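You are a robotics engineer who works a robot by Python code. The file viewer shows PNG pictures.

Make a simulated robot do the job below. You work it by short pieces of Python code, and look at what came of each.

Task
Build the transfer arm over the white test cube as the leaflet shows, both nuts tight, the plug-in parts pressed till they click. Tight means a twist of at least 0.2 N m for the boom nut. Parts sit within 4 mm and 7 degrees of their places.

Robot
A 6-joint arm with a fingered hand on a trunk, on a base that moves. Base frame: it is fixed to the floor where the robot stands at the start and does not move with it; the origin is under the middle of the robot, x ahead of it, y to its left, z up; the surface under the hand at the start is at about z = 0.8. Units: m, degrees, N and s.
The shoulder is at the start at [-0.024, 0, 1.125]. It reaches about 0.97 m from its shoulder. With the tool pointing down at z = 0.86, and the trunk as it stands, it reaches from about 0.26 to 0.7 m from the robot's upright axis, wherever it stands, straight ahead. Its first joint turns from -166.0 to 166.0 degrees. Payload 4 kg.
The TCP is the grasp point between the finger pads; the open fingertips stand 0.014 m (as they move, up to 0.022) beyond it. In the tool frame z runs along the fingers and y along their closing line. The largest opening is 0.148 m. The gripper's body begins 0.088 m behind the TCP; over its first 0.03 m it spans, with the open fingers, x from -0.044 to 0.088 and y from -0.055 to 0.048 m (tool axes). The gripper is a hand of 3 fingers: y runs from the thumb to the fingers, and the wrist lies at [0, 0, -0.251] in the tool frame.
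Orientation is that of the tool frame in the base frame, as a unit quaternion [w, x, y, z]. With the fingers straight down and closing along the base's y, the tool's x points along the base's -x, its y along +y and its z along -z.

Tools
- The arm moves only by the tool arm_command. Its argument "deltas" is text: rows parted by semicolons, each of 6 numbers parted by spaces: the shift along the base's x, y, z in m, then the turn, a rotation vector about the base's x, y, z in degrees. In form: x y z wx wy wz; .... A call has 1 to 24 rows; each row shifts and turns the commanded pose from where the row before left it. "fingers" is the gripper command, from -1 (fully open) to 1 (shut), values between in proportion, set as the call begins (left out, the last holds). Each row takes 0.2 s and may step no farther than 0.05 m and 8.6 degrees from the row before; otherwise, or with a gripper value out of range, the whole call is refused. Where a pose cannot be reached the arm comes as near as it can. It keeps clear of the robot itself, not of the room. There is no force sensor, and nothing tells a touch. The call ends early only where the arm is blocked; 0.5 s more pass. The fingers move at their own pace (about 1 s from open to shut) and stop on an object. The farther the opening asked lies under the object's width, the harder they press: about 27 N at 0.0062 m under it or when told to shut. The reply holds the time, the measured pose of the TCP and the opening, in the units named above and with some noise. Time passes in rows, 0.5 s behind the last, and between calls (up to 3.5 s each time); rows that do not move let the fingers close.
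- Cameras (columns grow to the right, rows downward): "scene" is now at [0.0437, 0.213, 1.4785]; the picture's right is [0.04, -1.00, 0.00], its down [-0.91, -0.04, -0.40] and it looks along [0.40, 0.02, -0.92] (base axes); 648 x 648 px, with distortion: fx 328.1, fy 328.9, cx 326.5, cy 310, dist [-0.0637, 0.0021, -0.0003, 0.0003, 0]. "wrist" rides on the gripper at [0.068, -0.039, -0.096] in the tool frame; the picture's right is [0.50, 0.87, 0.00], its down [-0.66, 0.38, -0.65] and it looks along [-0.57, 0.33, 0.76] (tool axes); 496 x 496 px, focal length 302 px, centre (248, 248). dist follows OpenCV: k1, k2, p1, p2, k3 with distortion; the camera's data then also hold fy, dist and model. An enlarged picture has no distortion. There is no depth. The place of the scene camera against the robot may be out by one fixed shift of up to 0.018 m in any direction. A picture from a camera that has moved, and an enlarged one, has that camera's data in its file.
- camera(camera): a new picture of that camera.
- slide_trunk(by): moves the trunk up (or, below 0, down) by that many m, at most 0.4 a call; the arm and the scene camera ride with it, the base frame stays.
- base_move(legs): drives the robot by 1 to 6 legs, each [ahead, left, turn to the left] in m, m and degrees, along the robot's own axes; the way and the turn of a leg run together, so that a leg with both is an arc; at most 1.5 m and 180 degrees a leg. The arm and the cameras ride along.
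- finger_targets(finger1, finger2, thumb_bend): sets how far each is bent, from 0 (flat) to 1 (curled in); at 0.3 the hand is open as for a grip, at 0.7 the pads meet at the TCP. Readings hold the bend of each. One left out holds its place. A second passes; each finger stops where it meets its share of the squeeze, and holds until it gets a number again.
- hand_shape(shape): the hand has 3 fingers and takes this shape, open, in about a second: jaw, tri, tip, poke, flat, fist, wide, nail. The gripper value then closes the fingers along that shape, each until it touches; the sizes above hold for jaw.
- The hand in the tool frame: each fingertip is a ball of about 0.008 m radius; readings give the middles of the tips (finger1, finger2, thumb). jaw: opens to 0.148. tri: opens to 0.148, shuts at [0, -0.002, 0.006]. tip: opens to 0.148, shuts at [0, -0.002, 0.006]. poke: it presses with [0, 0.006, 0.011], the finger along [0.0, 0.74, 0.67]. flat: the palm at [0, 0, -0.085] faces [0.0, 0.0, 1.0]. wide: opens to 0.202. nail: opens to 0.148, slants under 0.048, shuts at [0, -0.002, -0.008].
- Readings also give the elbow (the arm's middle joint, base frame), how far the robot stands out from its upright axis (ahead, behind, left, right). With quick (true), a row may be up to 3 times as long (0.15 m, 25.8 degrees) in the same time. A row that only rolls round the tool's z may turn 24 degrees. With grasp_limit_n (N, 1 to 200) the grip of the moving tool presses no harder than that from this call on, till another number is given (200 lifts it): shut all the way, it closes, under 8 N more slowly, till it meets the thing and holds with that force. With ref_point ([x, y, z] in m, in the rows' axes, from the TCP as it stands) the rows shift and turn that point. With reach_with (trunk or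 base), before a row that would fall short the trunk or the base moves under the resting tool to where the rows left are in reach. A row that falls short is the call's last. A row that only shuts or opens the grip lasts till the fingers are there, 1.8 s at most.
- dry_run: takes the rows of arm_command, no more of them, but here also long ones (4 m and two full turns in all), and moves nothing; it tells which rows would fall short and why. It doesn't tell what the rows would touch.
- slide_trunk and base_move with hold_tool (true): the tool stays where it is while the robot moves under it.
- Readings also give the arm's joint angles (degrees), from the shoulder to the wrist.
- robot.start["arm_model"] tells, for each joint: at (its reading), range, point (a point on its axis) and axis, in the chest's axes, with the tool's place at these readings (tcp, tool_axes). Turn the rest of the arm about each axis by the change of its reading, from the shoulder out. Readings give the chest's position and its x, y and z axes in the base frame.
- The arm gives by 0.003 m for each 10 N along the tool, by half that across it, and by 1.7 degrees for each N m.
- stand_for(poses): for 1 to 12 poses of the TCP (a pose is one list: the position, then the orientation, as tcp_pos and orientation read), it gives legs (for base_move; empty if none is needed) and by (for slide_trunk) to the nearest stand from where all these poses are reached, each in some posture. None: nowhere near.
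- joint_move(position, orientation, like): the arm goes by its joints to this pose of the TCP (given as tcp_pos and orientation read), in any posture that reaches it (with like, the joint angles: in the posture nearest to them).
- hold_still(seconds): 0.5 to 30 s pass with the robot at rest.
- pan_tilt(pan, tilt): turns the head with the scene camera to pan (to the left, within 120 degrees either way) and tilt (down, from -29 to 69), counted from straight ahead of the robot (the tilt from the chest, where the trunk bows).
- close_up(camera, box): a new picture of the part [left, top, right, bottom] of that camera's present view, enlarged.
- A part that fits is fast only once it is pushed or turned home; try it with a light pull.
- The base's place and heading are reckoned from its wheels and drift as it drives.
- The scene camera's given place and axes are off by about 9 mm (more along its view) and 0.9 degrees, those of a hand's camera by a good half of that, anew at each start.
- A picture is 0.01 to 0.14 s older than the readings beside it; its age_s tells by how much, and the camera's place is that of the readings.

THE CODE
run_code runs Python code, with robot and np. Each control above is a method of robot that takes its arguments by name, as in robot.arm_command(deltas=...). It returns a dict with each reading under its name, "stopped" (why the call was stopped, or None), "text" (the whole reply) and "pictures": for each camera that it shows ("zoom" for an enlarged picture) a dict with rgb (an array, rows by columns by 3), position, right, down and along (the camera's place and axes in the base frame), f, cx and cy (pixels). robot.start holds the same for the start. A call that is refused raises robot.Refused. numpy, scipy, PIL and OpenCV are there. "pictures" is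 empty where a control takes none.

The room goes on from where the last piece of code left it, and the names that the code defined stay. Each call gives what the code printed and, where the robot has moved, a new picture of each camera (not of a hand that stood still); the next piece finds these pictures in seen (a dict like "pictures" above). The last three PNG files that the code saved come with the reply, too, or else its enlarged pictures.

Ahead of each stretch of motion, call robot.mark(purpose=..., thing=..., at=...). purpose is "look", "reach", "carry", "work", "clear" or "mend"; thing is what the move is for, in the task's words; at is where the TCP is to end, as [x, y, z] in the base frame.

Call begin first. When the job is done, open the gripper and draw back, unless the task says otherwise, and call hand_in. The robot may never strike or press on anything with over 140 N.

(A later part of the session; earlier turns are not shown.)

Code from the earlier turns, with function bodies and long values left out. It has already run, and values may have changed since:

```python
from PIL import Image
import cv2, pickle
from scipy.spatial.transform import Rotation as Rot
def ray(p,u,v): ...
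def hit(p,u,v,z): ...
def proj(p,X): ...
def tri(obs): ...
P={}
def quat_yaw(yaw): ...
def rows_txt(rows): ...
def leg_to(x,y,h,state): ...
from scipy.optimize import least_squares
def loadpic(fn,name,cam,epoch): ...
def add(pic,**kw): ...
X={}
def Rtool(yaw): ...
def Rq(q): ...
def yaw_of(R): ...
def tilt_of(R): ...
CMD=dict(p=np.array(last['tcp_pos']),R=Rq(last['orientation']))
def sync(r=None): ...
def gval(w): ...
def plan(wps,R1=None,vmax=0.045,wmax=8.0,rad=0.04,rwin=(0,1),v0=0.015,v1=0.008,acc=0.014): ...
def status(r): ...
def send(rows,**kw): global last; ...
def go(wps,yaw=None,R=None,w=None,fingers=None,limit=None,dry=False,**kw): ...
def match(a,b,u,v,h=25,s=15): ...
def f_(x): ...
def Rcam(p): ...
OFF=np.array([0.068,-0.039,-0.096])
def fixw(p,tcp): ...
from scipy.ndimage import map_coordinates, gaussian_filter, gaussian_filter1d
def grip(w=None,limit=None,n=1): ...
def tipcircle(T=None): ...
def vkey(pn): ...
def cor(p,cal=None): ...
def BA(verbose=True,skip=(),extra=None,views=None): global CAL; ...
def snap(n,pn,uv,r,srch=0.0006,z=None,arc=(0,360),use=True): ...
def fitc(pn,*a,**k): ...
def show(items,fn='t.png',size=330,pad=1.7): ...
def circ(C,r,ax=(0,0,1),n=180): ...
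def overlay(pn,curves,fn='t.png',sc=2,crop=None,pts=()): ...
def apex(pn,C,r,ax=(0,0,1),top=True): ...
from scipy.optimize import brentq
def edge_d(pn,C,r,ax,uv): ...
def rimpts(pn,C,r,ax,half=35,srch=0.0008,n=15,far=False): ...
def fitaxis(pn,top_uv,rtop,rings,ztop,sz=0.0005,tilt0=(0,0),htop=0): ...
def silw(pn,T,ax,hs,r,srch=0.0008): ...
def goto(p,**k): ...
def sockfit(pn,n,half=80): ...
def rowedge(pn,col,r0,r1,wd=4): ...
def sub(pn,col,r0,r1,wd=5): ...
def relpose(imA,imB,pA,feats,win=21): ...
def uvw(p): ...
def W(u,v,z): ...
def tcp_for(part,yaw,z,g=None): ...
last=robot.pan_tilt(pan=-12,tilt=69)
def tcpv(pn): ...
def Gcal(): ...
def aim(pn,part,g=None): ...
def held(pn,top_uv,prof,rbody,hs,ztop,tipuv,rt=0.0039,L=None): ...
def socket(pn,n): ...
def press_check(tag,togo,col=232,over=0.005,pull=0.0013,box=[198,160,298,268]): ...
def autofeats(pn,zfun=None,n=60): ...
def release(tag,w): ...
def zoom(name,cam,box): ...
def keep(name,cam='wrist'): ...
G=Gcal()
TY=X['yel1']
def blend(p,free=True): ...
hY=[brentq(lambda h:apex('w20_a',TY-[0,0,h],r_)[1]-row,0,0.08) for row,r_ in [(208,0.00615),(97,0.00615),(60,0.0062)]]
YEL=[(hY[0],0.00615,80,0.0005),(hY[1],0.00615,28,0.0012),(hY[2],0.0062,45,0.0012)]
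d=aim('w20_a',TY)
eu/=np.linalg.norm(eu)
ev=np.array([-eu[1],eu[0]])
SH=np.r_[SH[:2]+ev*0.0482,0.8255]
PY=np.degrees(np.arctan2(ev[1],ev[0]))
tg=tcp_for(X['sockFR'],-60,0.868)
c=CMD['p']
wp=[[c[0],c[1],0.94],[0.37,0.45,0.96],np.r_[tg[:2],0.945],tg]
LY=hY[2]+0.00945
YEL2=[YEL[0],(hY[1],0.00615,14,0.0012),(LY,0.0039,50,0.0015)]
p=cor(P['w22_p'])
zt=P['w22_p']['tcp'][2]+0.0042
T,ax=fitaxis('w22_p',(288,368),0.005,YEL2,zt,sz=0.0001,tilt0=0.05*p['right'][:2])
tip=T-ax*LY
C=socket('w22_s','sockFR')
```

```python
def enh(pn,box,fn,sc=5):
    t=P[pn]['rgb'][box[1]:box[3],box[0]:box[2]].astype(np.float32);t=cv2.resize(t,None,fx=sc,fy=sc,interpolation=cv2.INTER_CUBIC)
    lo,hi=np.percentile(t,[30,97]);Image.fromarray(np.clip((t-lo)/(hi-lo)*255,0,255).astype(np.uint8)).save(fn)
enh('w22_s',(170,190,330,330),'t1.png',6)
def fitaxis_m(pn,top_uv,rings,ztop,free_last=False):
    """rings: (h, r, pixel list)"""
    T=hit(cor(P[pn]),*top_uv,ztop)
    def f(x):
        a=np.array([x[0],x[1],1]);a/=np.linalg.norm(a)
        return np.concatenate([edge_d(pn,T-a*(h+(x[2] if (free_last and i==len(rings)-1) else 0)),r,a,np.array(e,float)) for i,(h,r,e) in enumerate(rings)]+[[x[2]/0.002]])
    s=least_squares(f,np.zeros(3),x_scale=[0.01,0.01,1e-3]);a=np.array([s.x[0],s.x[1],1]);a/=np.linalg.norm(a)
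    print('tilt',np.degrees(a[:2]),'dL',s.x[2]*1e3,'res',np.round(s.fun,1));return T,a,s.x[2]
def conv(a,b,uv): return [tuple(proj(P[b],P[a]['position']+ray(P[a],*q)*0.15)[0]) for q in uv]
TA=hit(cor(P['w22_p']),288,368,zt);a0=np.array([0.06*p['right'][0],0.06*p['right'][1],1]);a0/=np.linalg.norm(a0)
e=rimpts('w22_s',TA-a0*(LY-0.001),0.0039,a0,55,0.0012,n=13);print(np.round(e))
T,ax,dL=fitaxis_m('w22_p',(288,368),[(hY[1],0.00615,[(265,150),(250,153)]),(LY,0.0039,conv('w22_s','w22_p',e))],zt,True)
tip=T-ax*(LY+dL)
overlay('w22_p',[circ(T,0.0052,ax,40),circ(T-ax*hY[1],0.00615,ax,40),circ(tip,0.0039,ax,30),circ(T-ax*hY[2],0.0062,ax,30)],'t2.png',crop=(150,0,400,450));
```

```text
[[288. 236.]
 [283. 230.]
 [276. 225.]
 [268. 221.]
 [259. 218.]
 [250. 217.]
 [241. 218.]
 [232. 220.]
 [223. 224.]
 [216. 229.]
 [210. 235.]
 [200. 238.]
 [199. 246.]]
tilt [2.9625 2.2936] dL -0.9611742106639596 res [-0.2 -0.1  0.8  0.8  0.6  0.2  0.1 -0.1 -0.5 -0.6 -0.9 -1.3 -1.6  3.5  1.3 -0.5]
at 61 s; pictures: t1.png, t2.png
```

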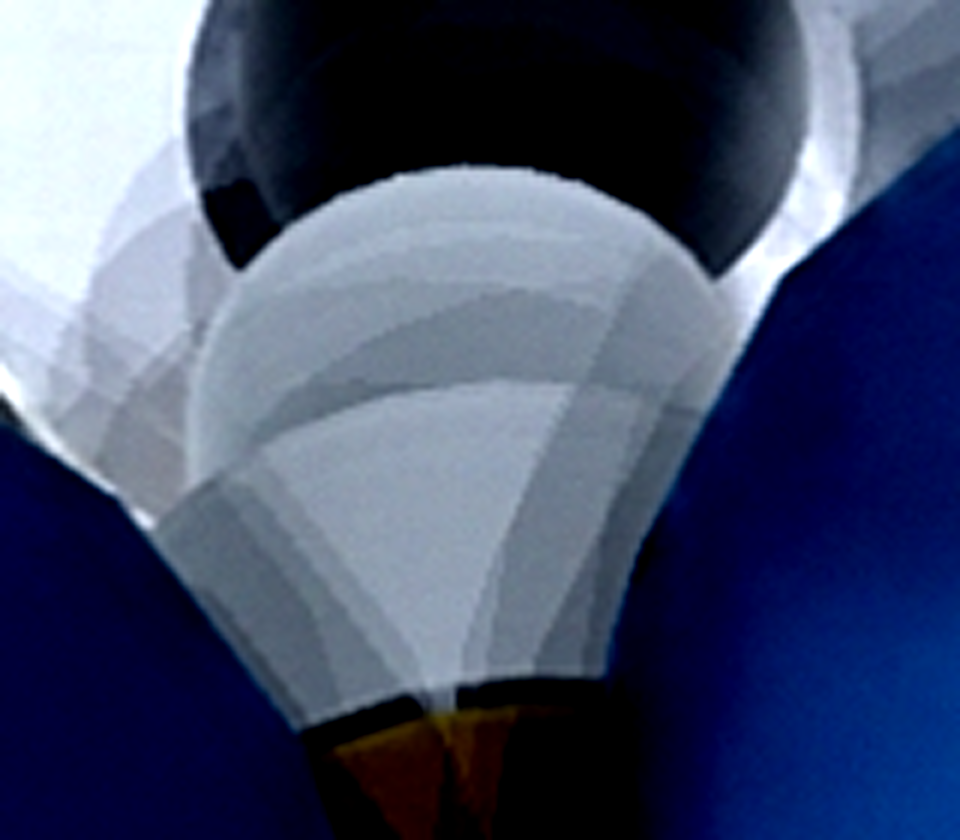

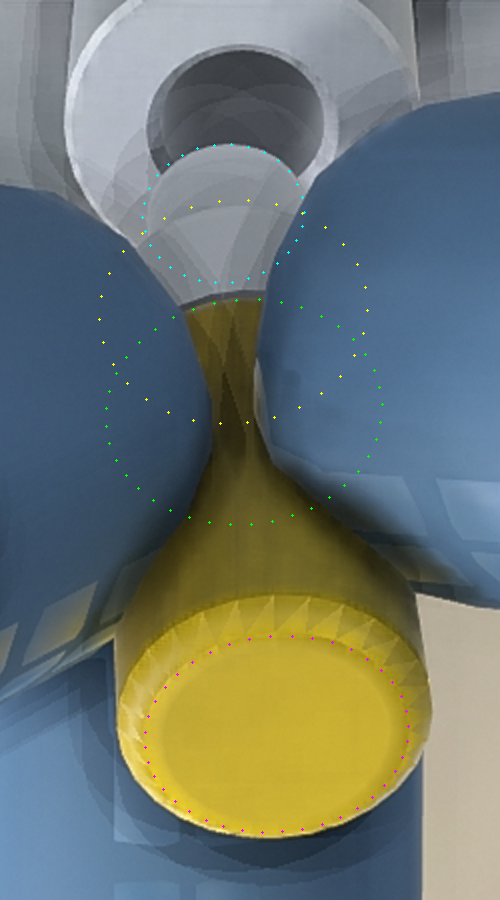

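```python
def socket(pn,n):
    C,m=sockfit(pn,n);p=cor(P[pn]);e=np.cross([0,0,1],C-p['position']);e/=np.linalg.norm(e)
    w_=silw(pn,C,[0,0,1],[0.003,0.005,0.007,0.009],0.009,0.0008);C=C+e*np.median(w_[:,0]-w_[:,1])/2e3
    print('socket',C,'radius',np.median(w_.mean(1)));return C
T,ax,dL=fitaxis_m('w22_p',(288,368),[(hY[1],0.00615,[(265,150),(250,153)]),(hY[2],0.0062,conv('w22_s','w22_p',[(256.7,253.5),(212,263.5),(198,276),(285,258)])),(LY,0.0039,conv('w22_s','w22_p',e[:11]))],zt,True)
tip=T-ax*(LY+dL);C=socket('w22_s','sockFR');print((C-tip)*1e3)
def upright(ax):
    v=np.cross(ax,[0,0,1]);return Rot.from_rotvec(v/np.linalg.norm(v)*np.arcsin(np.linalg.norm(v))) if np.linalg.norm(v)>1e-9 else Rot.identity()
def move_part(pn,pt,dest,dR=None,via=None,**k):
    """turn the hand by dR and shift it so that the held point pt (as seen in pn) ends at dest"""
    dR=dR or Rot.identity();t=tcpv(pn);new=np.array(dest)-dR.apply(pt-t)
    end=P[pn]['cmd']+new-t
    wps=[end] if via is None else [end+[0,0,via],end]
    return go(wps,R=dR*CMD['R'],**k)
LYs=LY+dL
r=move_part('w22_p',tip,C+[0,0,0.003],upright(ax),vmax=0.005,wmax=2)
zoom('w23_p','wrist',[198,172,288,268]);zoom('w23_s','wrist',[205,150,287,232])
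tip2=tcpv('w23_s')+(P['w23_s']['Rt']*P['w22_p']['Rt'].inv()).apply(tip-tcpv('w22_p'));C=socket('w23_s','sockFR');print((C-tip2)*1e3)
```

```text
tilt [2.2671 2.3652] dL -0.3538011992579065 res [ 1.7  1.9 -0.8  0.2 -1.5 -0.6 -0.2 -0.   0.  -0.1  0.1  0.1 -0.   0.1  0.1 -0.1 -0.1 -0.2]
socket [0.3382 0.1808 0.8255] radius 9.145
[ 0.941   0.355  -8.6955]
tcp [0.3361 0.177  0.8612] err mm [ 0.5 -1.  -0.9] yaw -59.87 tilt [2.35 2.48] roterr [ 0.11 -0.09  0.1 ] w 0.0085 stopped None
socket [0.3386 0.1802 0.8255] radius 8.864999999999998
[ 0.7113 -1.1662 -2.4054]
at 62 s; pictures: scene, wrist, 193_zoom.png, 194_zoom.png
```

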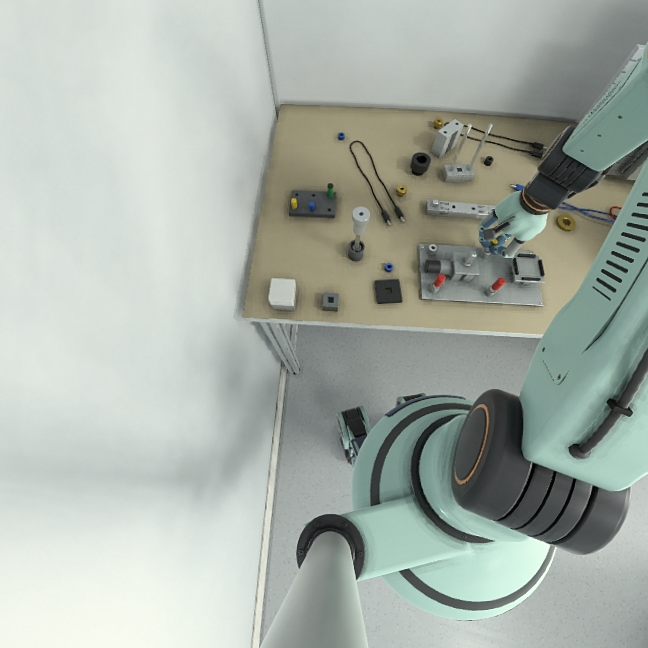

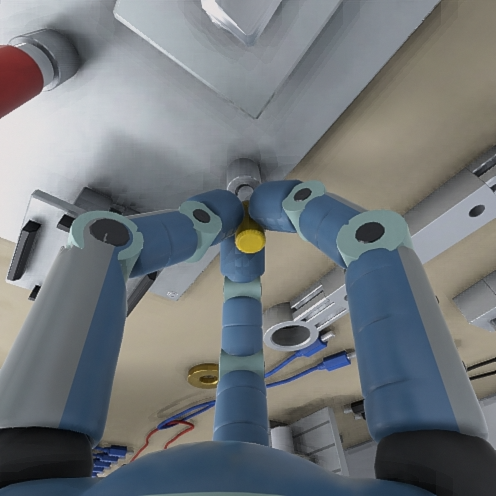

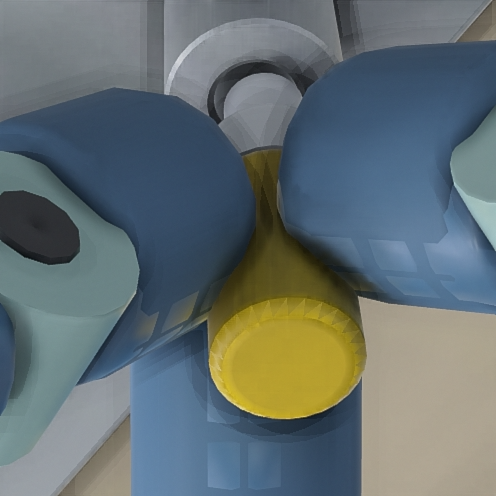

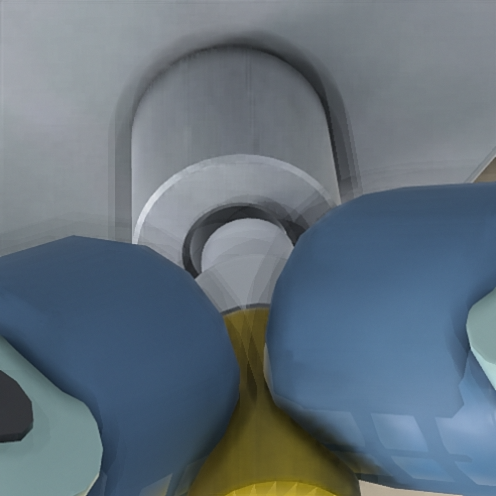

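```python
robot.mark(purpose="work", thing="yellow pin", at=[CMD['p'][0],CMD['p'][1],0.85])
c=CMD['p'].copy()
r=go([c+[0.00055,-0.0009,-0.001],c+[0.00055,-0.0009,-0.0085]],vmax=0.003,v0=0.0012,acc=0.001,v1=0.003,rad=0.0003)
FREE=False
zoom('w24_s','wrist',[198,160,298,268]);print(CMD['p'],sub('w24_s',236,40,220))
```

```text
tcp [0.3364 0.1766 0.853 ] err mm [ 0.3 -0.5 -0.6] yaw -59.88 tilt [2.3  2.38] roterr [ 0.01 -0.03  0.1 ] w 0.0085 stopped None
[0.3361 0.1771 0.8536] [(102.2, 11), (147.8, 48), (185.7, 32)]
at 63 s; pictures: scene, wrist, 197_zoom.png
```

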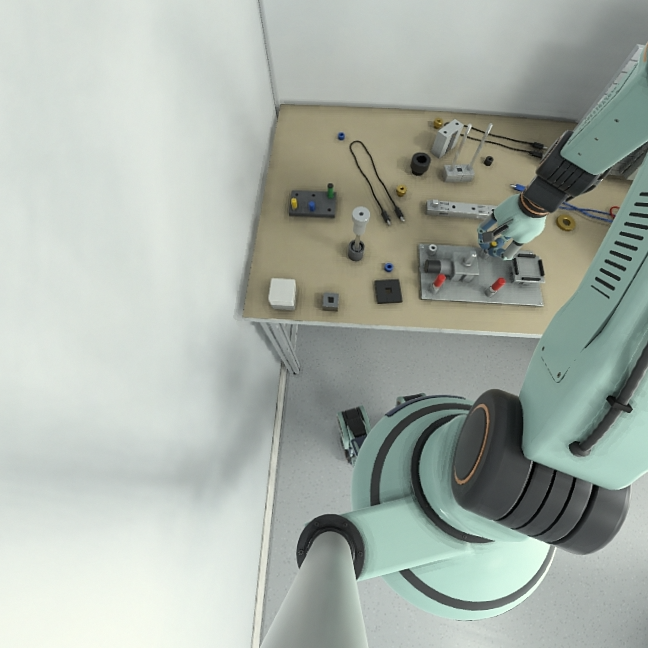

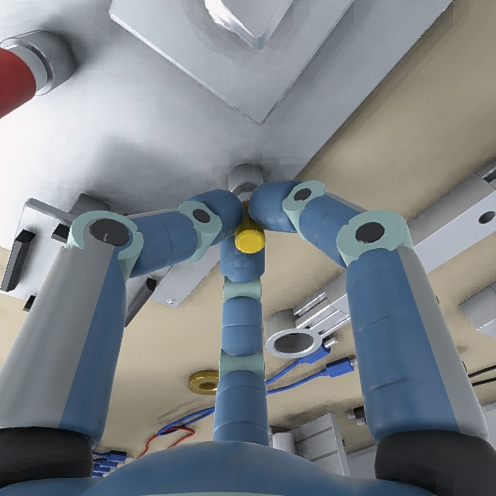

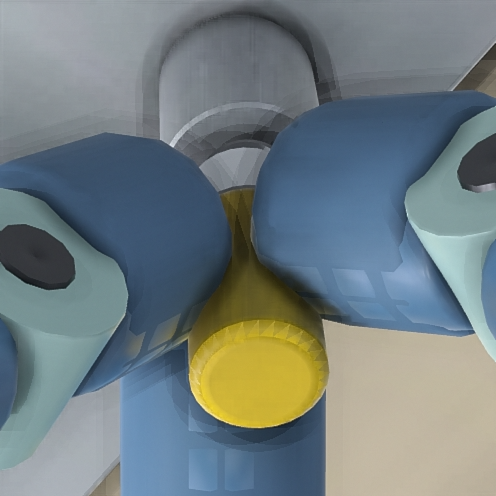

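```python
def sub(pn,col,r0,r1,wd=5,th=4):
    im=gaussian_filter(P[pn]['rgb'].astype(np.float32),(1,1,0))[r0:r1,col-wd:col+wd+1].mean(1)
    G=np.linalg.norm(np.gradient(im,axis=0),axis=1)
    return [(round(r0+i+0.5*float((G[i-1]-G[i+1])/(G[i-1]-2*G[i]+G[i+1])),1),round(float(G[i]))) for i in range(1,len(G)-1) if G[i]>G[i-1] and G[i]>=G[i+1] and G[i]>th]
press_check('w25',0.0034,col=238,pull=0.0016)
```

```text
tcp [0.3365 0.1768 0.8492] err mm [ 0.4 -0.3  4. ] yaw -59.87 tilt [2.51 2.52] roterr [ 0.15 -0.25  0.1 ] w 0.0092 stopped None
pressed [(119.6, 5), (125.5, 22), (133.7, 5), (137.4, 5), (149.7, 28), (155.0, 8), (189.0, 31), (194.1, 9)]
tcp [0.336  0.1757 0.8516] err mm [-0.1 -1.4 -0.2] yaw -59.87 tilt [2.25 2.54] roterr [0.17 0.01 0.1 ] w 0.0092 stopped None
pulled [(118.0, 6), (123.5, 16), (147.7, 25), (153.0, 7), (186.7, 30), (190.2, 8)]
at 64 s; pictures: scene, wrist, 200_zoom.png, 202_zoom.png
```

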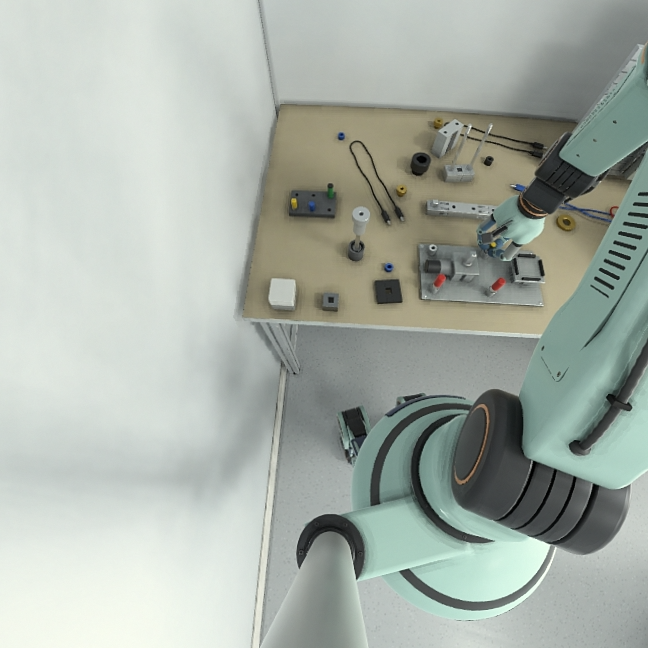

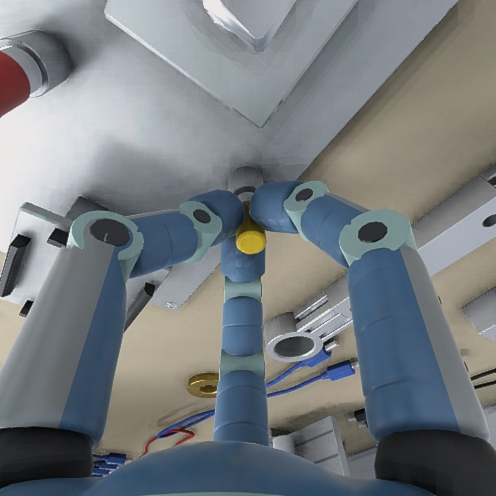

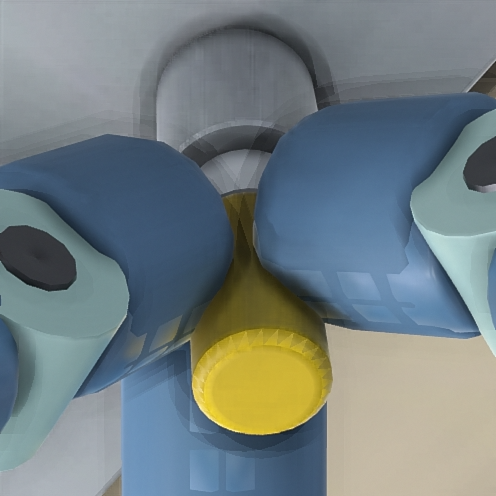

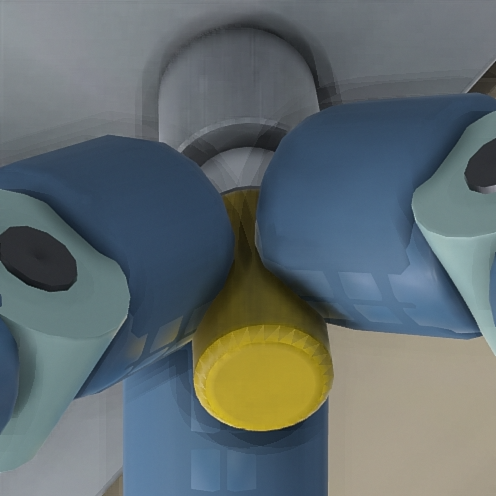

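```python
c=CMD['p'].copy()
robot.mark(purpose="clear", thing="yellow pin", at=[c[0],c[1],0.95])
release('w25',0.03)
zoom('w25d_s','wrist',[198,160,298,268]);print(sub('w25d_s',238,40,220))
FREE=True
tg=tcp_for(X['yel2'],-36,0.857)
wp=[[c[0],c[1],0.96],[0.36,0.47,0.97],[0.29,0.61,0.95],np.r_[tg[:2],0.92],tg]
robot.mark(purpose="reach", thing="yellow pin", at=tcp_for(X['yel2'],-36,0.837).tolist())
r=go(wp,yaw=-36,rad=[0.05,0.08,0.05,0.03],rwin=(0.15,0.85))
keep('w26');zoom('w26_a','wrist',[195,160,295,260]);print(proj(cor(P['w26_a']),X['yel2']))
```

```text
tcp [0.3361 0.1762 0.8511] err mm [-0.  -0.9 -0.7] yaw -59.87 tilt [2.25 2.54] roterr [0.17 0.01 0.1 ] w 0.0303 stopped None
tips [[0.0203, 0.0123, 0.0059], [-0.02, 0.0112, 0.0052], [-0.0003, -0.0232, 0.0061]] bend [0.62, 0.62, 0.62]
spring-back (deg, mm) [0.0134 0.0562 0.0368] [-0.2115 -0.1564  1.669 ] 0.27487789168225163
[(110.9, 18), (117.3, 6), (124.1, 5), (129.2, 6), (136.3, 15), (141.0, 27), (179.9, 17), (183.7, 13)]
tcp [0.2429 0.6273 0.8558] err mm [-2.3 -2.5 -1.2] yaw -36.25 tilt [-0.07 -0.22] roterr [-0.22  0.07 -0.25] w 0.0286 stopped None
[[255.417  281.1392]]
at 70 s; pictures: scene, wrist, 207_zoom.png, 210_zoom.png
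```

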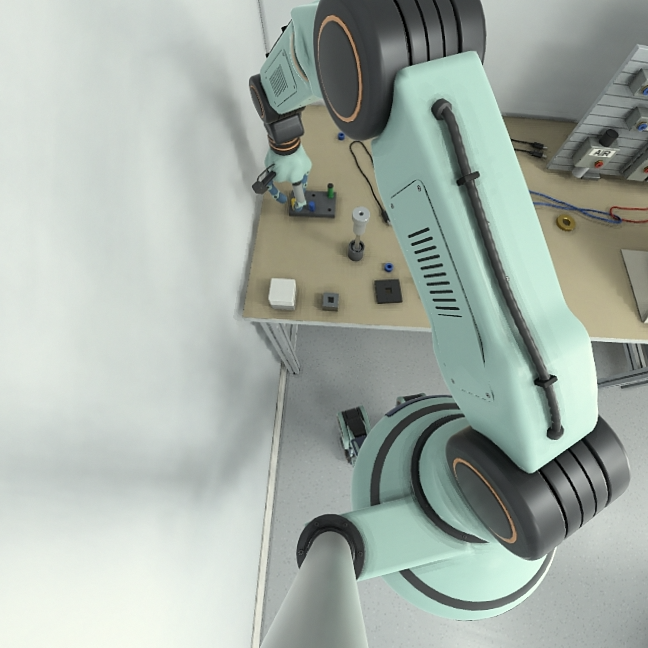

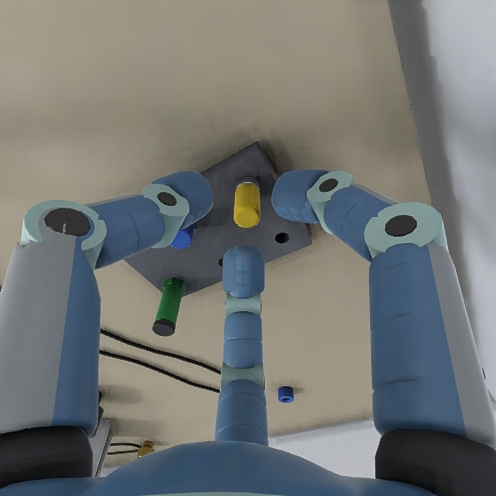

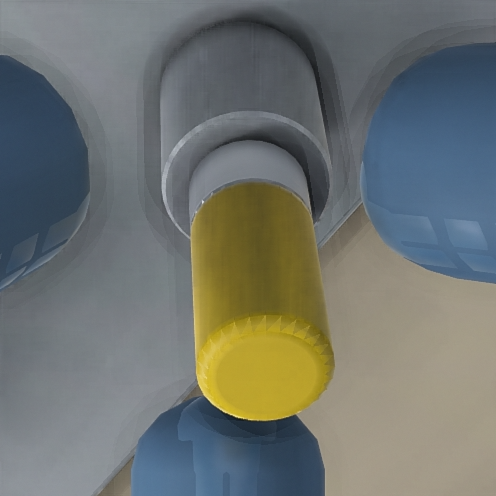

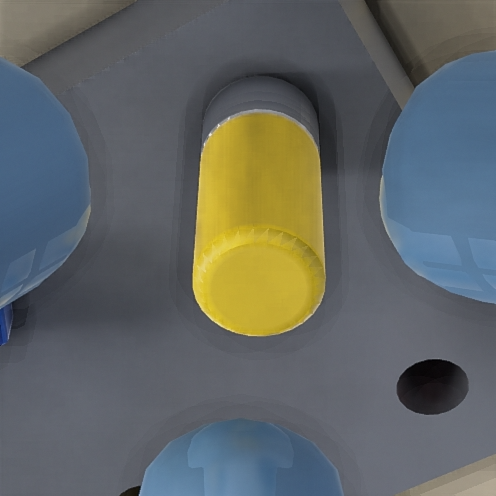

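```python
zoom('w26_b','wrist',[135,265,217,347]);zoom('w26_c','wrist',[250,355,332,437])
def intool(pn,u,v,zt):
    p=cor(P[pn]);Ri=P[pn]['Rt'].inv();o=Ri.apply(p['position']-tcpv(pn));d=Ri.apply(ray(p,u,v));return o+d*(zt-o[2])/d[2]
LAT=np.array([0.5,0.866,0]);DEP=np.array([-0.866,0.5,0])
for pn,l,r_ in [('w16_a',(102,185),(375,170)),('w21_a',(75,140),(418,130)),('w26_a',(90,205),(380,195)),('w20_a',(72,190),(401,178)),('w3_a',(103,190),(373,178)),('w15_a',(102,262),(376,248))]:
    a=intool(pn,*l,0.006);b=intool(pn,*r_,0.006);print(pn,'lat',(a+b)@LAT/2*1e3,'dep',a@DEP*1e3,b@DEP*1e3,'gap',(b-a)@LAT*1e3)
print('G lat,dep',G@LAT*1e3,G@DEP*1e3)
print(proj(cor(P['w26_b']),X['green']),proj(cor(P['w26_c']),X['blue2']))
```

```text
w16_a lat 1.2133595245691358 dep -14.46480819116195 -16.29062621048045 gap 28.518286190857022
w21_a lat 1.3203760113094885 dep -14.185369488833867 -15.097119464798821 gap 26.556747381654727
w26_a lat 1.1737839740437834 dep -13.133484068358003 -14.092341720785003 gap 23.522005067200997
w20_a lat 1.3029079243144042 dep -14.551867733922839 -15.68251488574447 gap 26.466532121761897
w3_a lat 1.1654362779523264 dep -13.85201239020306 -15.327958629073418 gap 28.323287481717195
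w15_a lat 1.2681333967778607 dep -14.379256885721253 -16.08697446850762 gap 28.64339112515055
G lat,dep 1.8198104824699233 0.8571654511777591
[[172.6302 385.4137]] [[217.3134 265.4882]]
at 70 s; pictures: 212_zoom.png, 213_zoom.png
```

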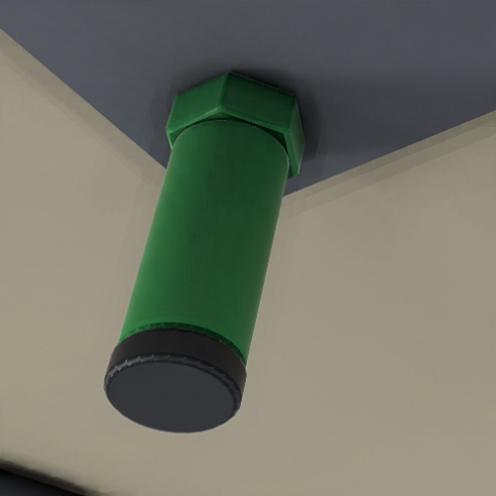

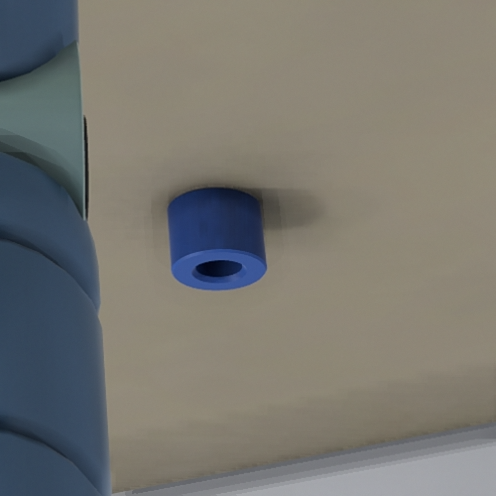

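```python
G=LAT*0.00125+DEP*0.00086
add('w26_a',yel2=(259,287));add('w26_b',green=(173,398));add('w26_c',blue2=(219,270))
Ty=hit(cor(P['w26_a']),259,287,0.8412);print(silw('w26_a',Ty,[0,0,1],[0.003,0.006,0.009,0.012],0.00617,0.0006).mean(1))
d=aim('w26_a',Ty);print(d*1e3)
r=go([CMD['p']+[d[0],d[1],d[2]-0.004]],vmax=0.015,v1=0.004)
zoom('w27_a','wrist',[198,172,288,268]);
```

```text
[6.23   6.2375 6.2225 6.23  ]
[  1.2838   1.681  -15.6358]
tcp [0.2449 0.6289 0.8355] err mm [-1.6 -2.6 -1.8] yaw -36.25 tilt [-0.07 -0.22] roterr [-0.22  0.07 -0.25] w 0.0286 stopped None
at 71 s; pictures: scene, wrist, 215_zoom.png
```

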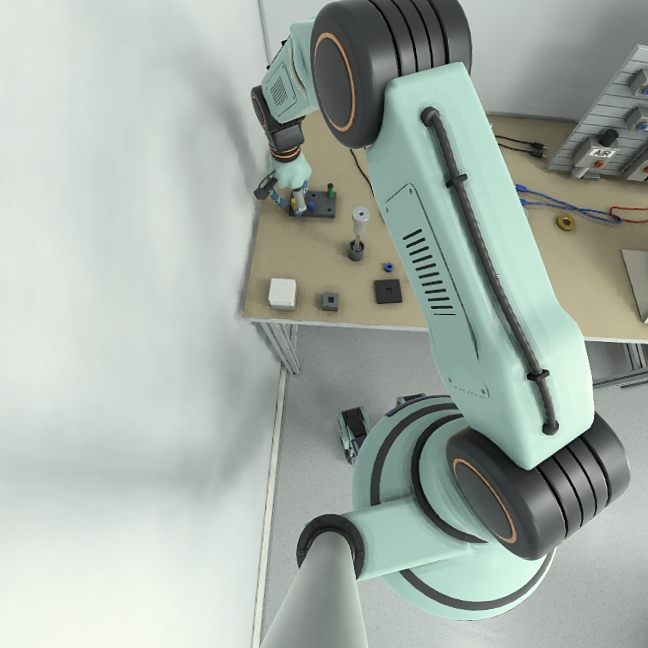

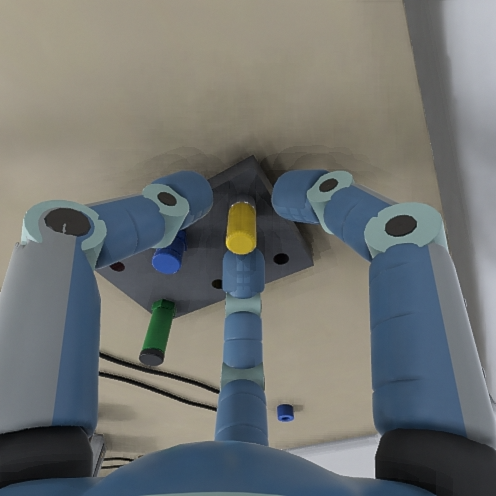

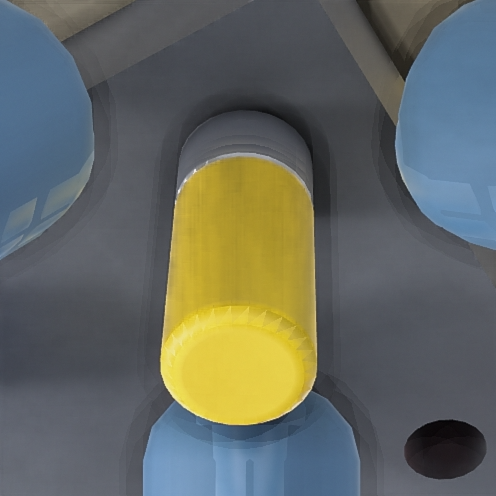

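```python
grip();zoom('w27_b','wrist',[198,172,288,268])
tg=tcp_for(X['sockFL'],-65,0.8665)
c=CMD['p']
wp=[[c[0],c[1],0.93],[0.32,0.56,0.96],[0.355,0.44,0.96],np.r_[tg[:2],0.93],tg]
robot.mark(purpose="carry", thing="yellow pin", at=[tg[0],tg[1],0.851])
r=go(wp,yaw=-65,rad=[0.04,0.05,0.06,0.04],rwin=(0.2,0.85),v0=0.008,v1=0.005)
zoom('w28_p','wrist',[198,172,288,268]);zoom('w28_s','wrist',[205,150,287,232]);keep('w28');print(last['width'])
```

```text
tcp [0.2449 0.629  0.8358] err mm [-1.6 -2.5 -1.5] yaw -36.25 tilt [-0.07 -0.22] roterr [-0.22  0.07 -0.25] w 0.0073 stopped None
tips [[0.0085, 0.0047, 0.0046], [-0.0108, 0.0055, 0.0054], [0.0003, -0.011, 0.0055]] bend [0.69, 0.68, 0.68]
tcp [0.2857 0.2923 0.8655] err mm [ 0.1 -0.9 -1. ] yaw -64.93 tilt [-0.06 -0.1 ] roterr [-0.1   0.06  0.07] w 0.0074 stopped None
0.0074
at 76 s; pictures: scene, wrist, 218_zoom.png, 220_zoom.png, 221_zoom.png
```

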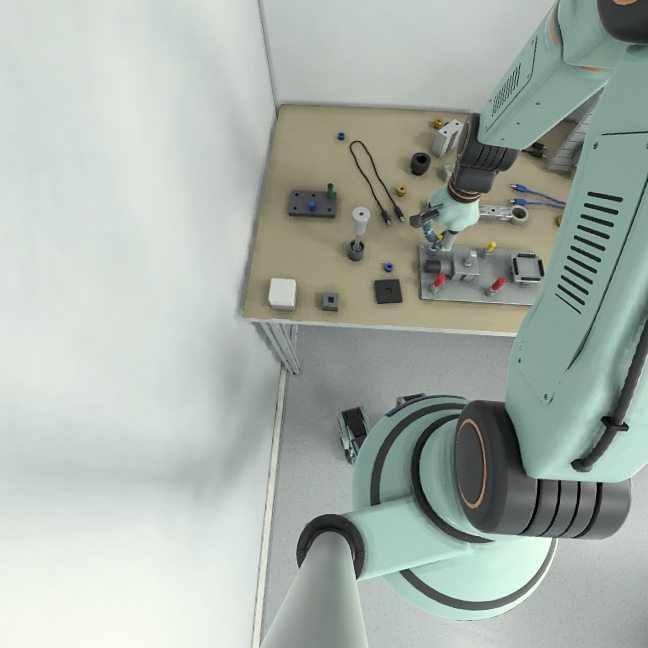

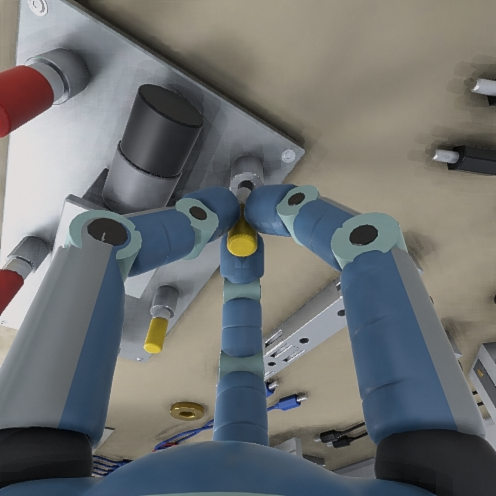

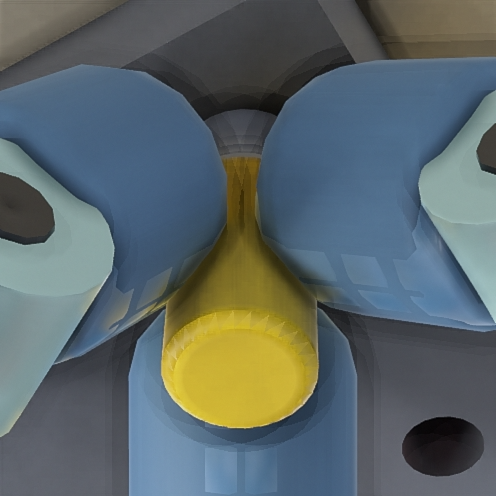

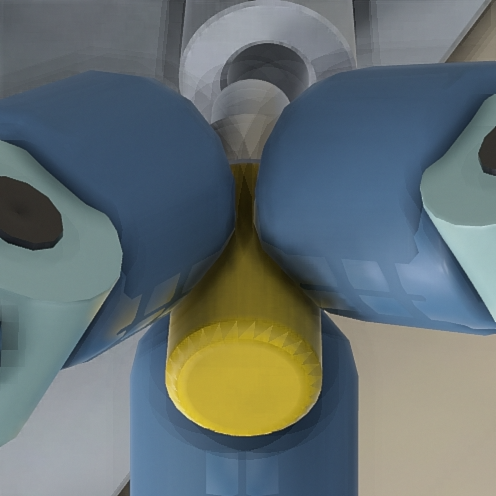

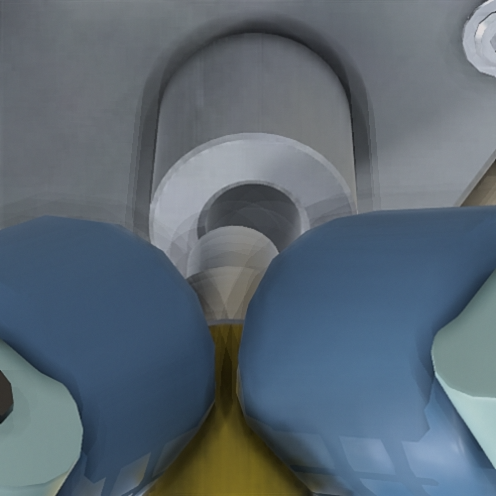

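```python
p=cor(P['w28_p']);zt=tcpv('w28_p')[2]+0.0045
TA=hit(p,244,387,zt);print(silw('w28_p',TA,[0,0,1],[0.002,0.003,0.004],0.00617,0.0006).mean(1))
a0=np.array([0.,0,1]);e=rimpts('w28_s',TA-a0*(LYs),0.0039,a0,50,0.0015,n=11);print(np.round(e).tolist())
print(sub('w28_s',228,200,340,wd=3,th=2))
T,ax,dL=fitaxis_m('w28_p',(244,387),[(hY[1],0.00615,[(245,163.5)]),(hY[2],0.0062,conv('w28_s','w28_p',[(230,266)])),(LYs,0.0039,conv('w28_s','w28_p',e))],zt,True)
tip=T-ax*(LYs+dL);C=socket('w28_s','sockFL');print((C-tip)*1e3,'finger level',P['w28_p']['Rt'].inv().apply(T-ax*0.0105-tcpv('w28_p'))*1e3,G*1e3)
overlay('w28_s',[circ(T-ax*hY[1],0.00615,ax,40),circ(tip,0.0039,ax,30),circ(T-ax*hY[2],0.0062,ax,30),circ(C,0.0048,n=30),circ(C,0.0086,n=50)],'t2.png',sc=3,crop=(130,100,380,360));
```

```text
[6.2825 6.3125 6.3125]
[[278.0, 253.0], [274.0, 245.0], [267.0, 236.0], [257.0, 232.0], [240.0, 253.0], [234.0, 251.0], [223.0, 228.0], [212.0, 230.0], [202.0, 236.0], [201.0, 249.0], [200.0, 259.0]]
[(209.2, 2), (225.6, 37), (230.5, 2), (241.4, 4), (250.6, 6), (265.9, 10), (309.6, 3), (318.4, 13), (323.7, 14)]
tilt [ 1.8698 -2.1957] dL -1.3731018058466093 res [  1.   -1.1  -0.    2.4   5.    5.  -15.6 -14.    6.9   8.1   8.1   0.   -4.2  -0.7]
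socket [0.288  0.2943 0.8256] radius 8.945
[ 1.432   0.2584 -8.3754] finger level [-0.723   1.8659  5.9872] [-0.1198  1.5125  0.    ]
at 76 s; pictures: t2.png
```

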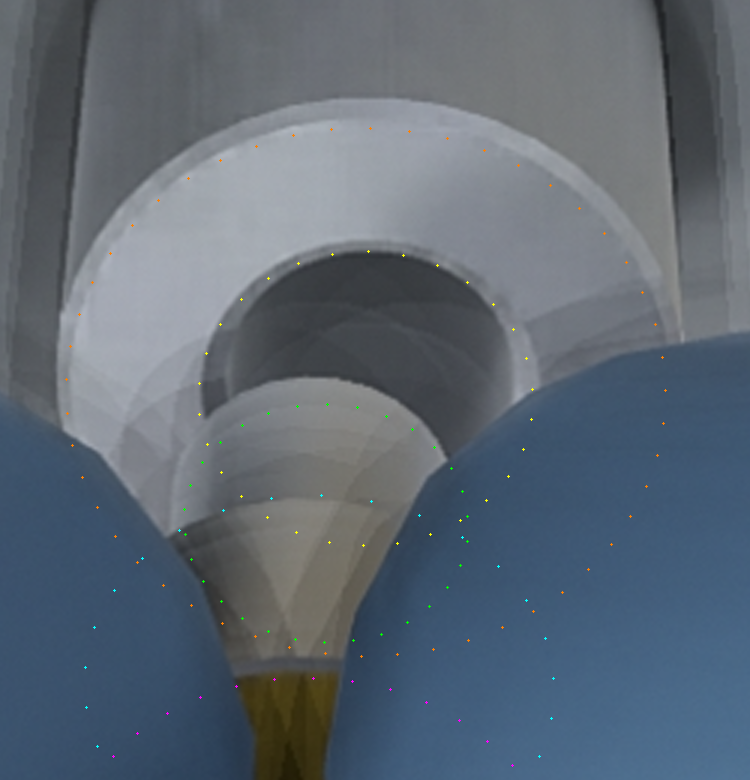

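```python
zt=tcpv('w28_p')[2]+0.0053
T,ax,dL=fitaxis_m('w28_p',(244,387),[(hY[1],0.00615,conv('w28_s','w28_p',[(226,323.7)])),(hY[2],0.0062,conv('w28_s','w28_p',[(230,266),(191,277)])),(LYs,0.0039,conv('w28_s','w28_p',[(233.3,225.7),(203.3,235),(270,241.7),(190,256.7),(278.3,253.3)]))],zt,True)
tip=T-ax*(LYs+dL)
def fitxy(pn,z,rings,C0):
    s=least_squares(lambda x:np.concatenate([edge_d(pn,np.r_[x,z-h],r,[0,0,1],np.array(e,float)) for h,r,e in rings]),np.array(C0)[:2],x_scale=1e-3)
    print('res',np.round(s.fun,1));return np.r_[s.x,z]
C=fitxy('w28_s',0.8256,[(0.0004,0.009,[(251.7,132.3),(149.5,212),(355,200)]),(0,0.0048,[(252,180),(197,225),(309,228)])],C)
print(C,(C-tip)*1e3)
dR=upright(ax) if np.degrees(np.linalg.norm(ax[:2]))>1.5 else None
r=move_part('w28_p',tip,C+[0,0,0.0025],dR,vmax=0.005,wmax=2)
zoom('w29_s','wrist',[205,150,287,232]);
```

```text
tilt [ 1.5476 -1.3079] dL 0.15883343071449219 res [ 2.  -0.1 -1.3  0.5  0.7 -0.9 -1.1 -0.6  0.1]
res [-0.3  0.2  0.9 -0.1  0.7 -0.1]
[0.2879 0.2946 0.8256] [ 1.6646  0.6789 -7.6484]
tcp [0.2845 0.2931 0.8611] err mm [-1.9 -1.6 -0.2] yaw -65.01 tilt [ 1.68 -1.21] roterr [ 0.1  -0.13  0.01] w 0.0077 stopped None
at 76 s; pictures: scene, wrist, 225_zoom.png
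```

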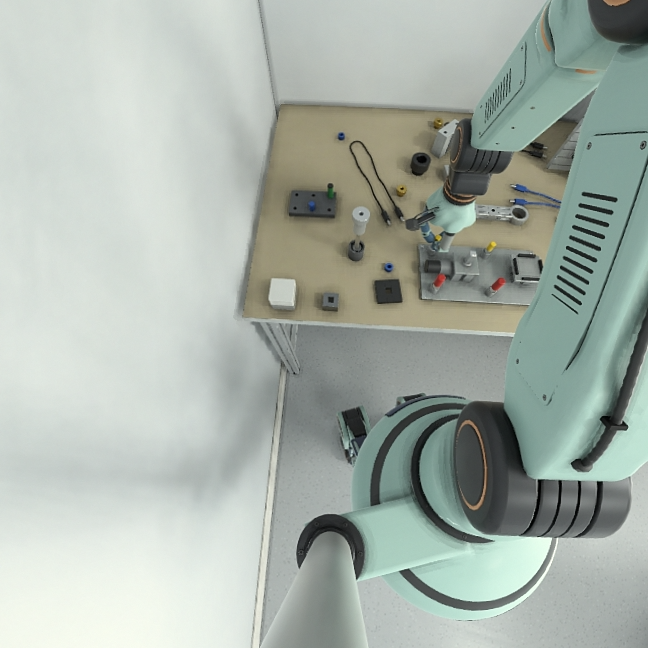

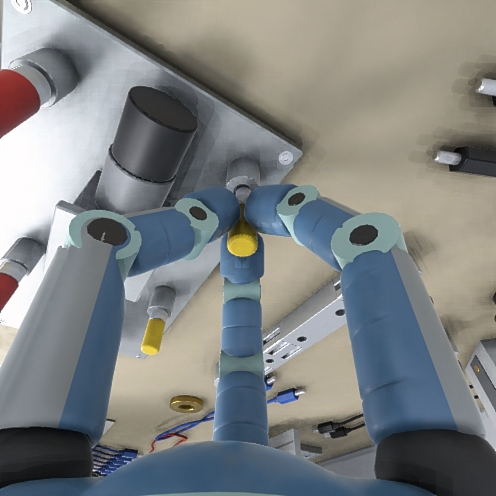

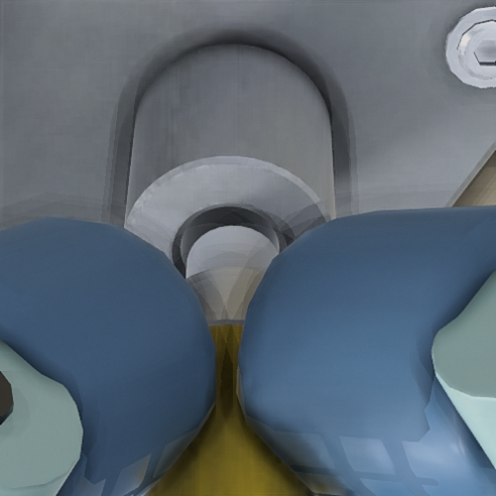

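```python
robot.mark(purpose="work", thing="yellow pin", at=[CMD['p'][0],CMD['p'][1],0.85])
c=CMD['p'].copy();lat=CMD['R'].apply(LAT)
r=go([c-lat*0.00025+[0,0,-0.0085]],vmax=0.004,v0=0.002,v1=0.003)
FREE=False
zoom('w30_s','wrist',[198,160,298,268]);print(CMD['p'],sub('w30_s',218,40,220))
```

```text
tcp [0.285 0.293 0.852] err mm [-1.2 -1.5 -0.8] yaw -64.85 tilt [ 1.68 -1.2 ] roterr [ 0.1  -0.13  0.17] w 0.0078 stopped None
[0.2862 0.2945 0.8528] [(116.4, 16), (122.1, 23), (133.0, 8), (140.2, 9), (144.1, 9), (153.6, 18), (157.0, 39), (172.7, 4), (196.6, 8), (200.9, 20)]
at 77 s; pictures: scene, wrist, 228_zoom.png
```

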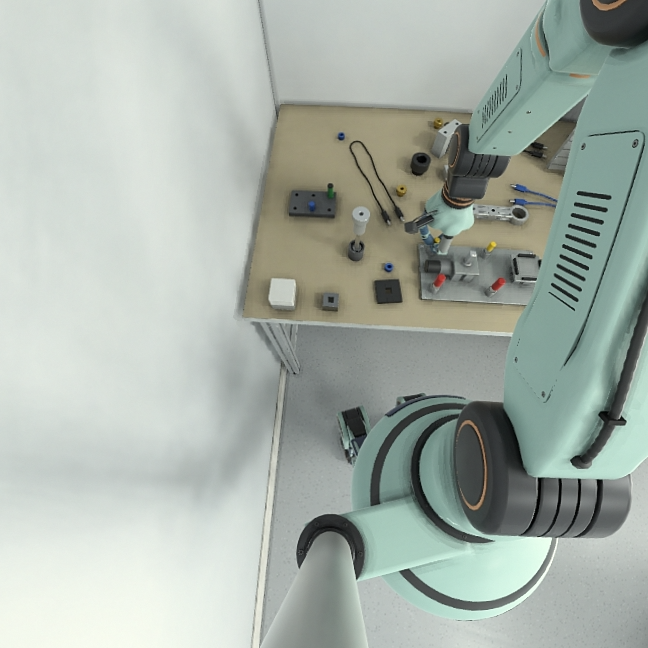

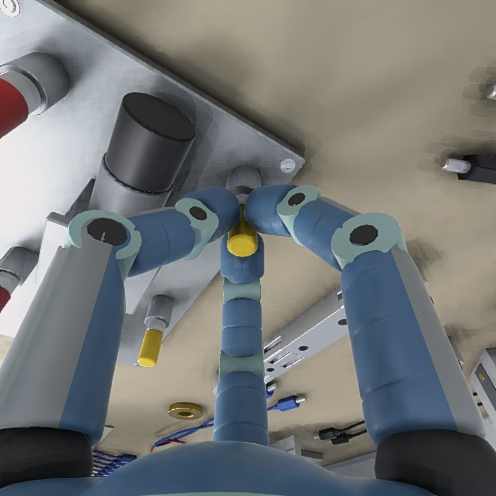

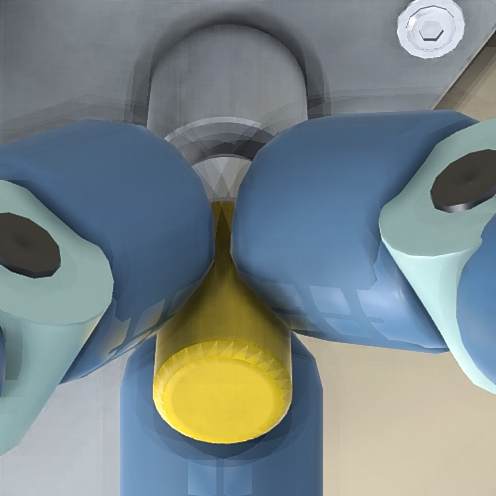

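```python
press_check('w31',0.0021,col=220,pull=0.0015)
```

```text
tcp [0.2854 0.294  0.8487] err mm [-0.8 -0.5  3. ] yaw -65.01 tilt [ 1.9  -1.07] roterr [ 0.23 -0.35  0.01] w 0.0081 stopped None
pressed [(42.1, 7), (51.6, 4), (132.8, 9), (138.8, 23), (149.9, 6), (162.7, 23), (203.1, 4), (207.1, 20)]
tcp [0.2859 0.2917 0.8509] err mm [-0.3 -2.8 -1.3] yaw -64.85 tilt [ 1.68 -1.2 ] roterr [ 0.1  -0.13  0.17] w 0.0077 stopped None
pulled [(128.0, 10), (133.8, 23), (146.0, 6), (157.8, 26), (163.3, 6), (197.7, 9), (202.0, 15)]
at 79 s; pictures: scene, wrist, 231_zoom.png, 233_zoom.png
```

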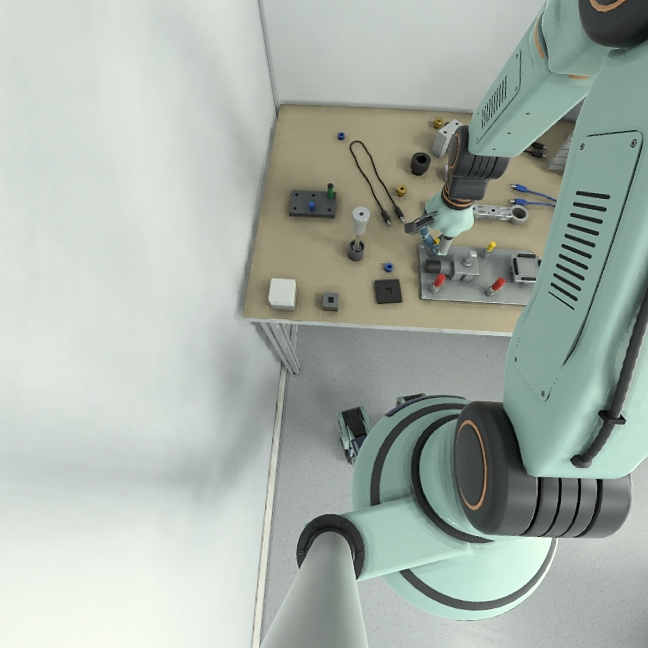

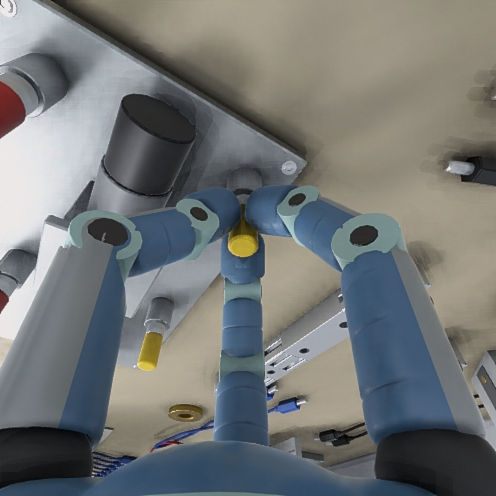

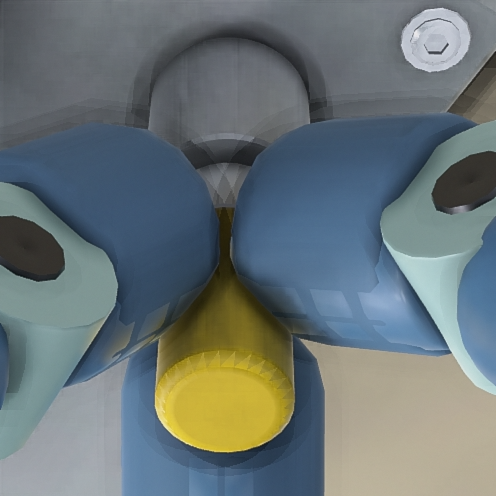

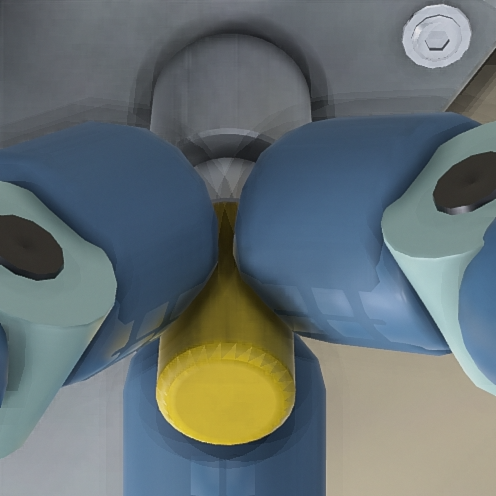

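```python
c=CMD['p'].copy()
robot.mark(purpose="clear", thing="yellow pin", at=[c[0],c[1],0.95])
release('w31',0.03);FREE=True
keep('w32');zoom('w32_a','wrist',[144,370,226,452]);zoom('w32_b','wrist',[400,100,496,200]);zoom('s4_a','scene',[515,170,615,270])
keep('s4','scene');print(proj(cor(P['w32_a']),X['washer']))
Image.fromarray(P['w32_a']['rgb']).save('t1.png');Image.fromarray(P['w32']['rgb']).save('t2.png')
overlay('s2_e',[circ(X['washer'],0.022,n=60),circ(X['washer']-[0,0,0.008],0.022,n=60),circ(X['washer'],0.0095,n=40)],'t3.png',sc=5,crop=(410,120,550,240));
```

```text
tcp [0.2856 0.2932 0.8525] err mm [-0.6 -1.3  0.3] yaw -64.85 tilt [ 1.68 -1.2 ] roterr [ 0.1  -0.13  0.17] w 0.0314 stopped None
tips [[0.0201, 0.0107, 0.0051], [-0.0196, 0.0128, 0.0057], [0.0002, -0.0231, 0.006]] bend [0.62, 0.62, 0.61]
spring-back (deg, mm) [-0.1169  0.0371 -0.0026] [0.2215 0.2531 1.8971] 0.21813479713762263
[[244.71   264.5083]]
at 80 s; pictures: scene, wrist, t1.png, t2.png, t3.png
```

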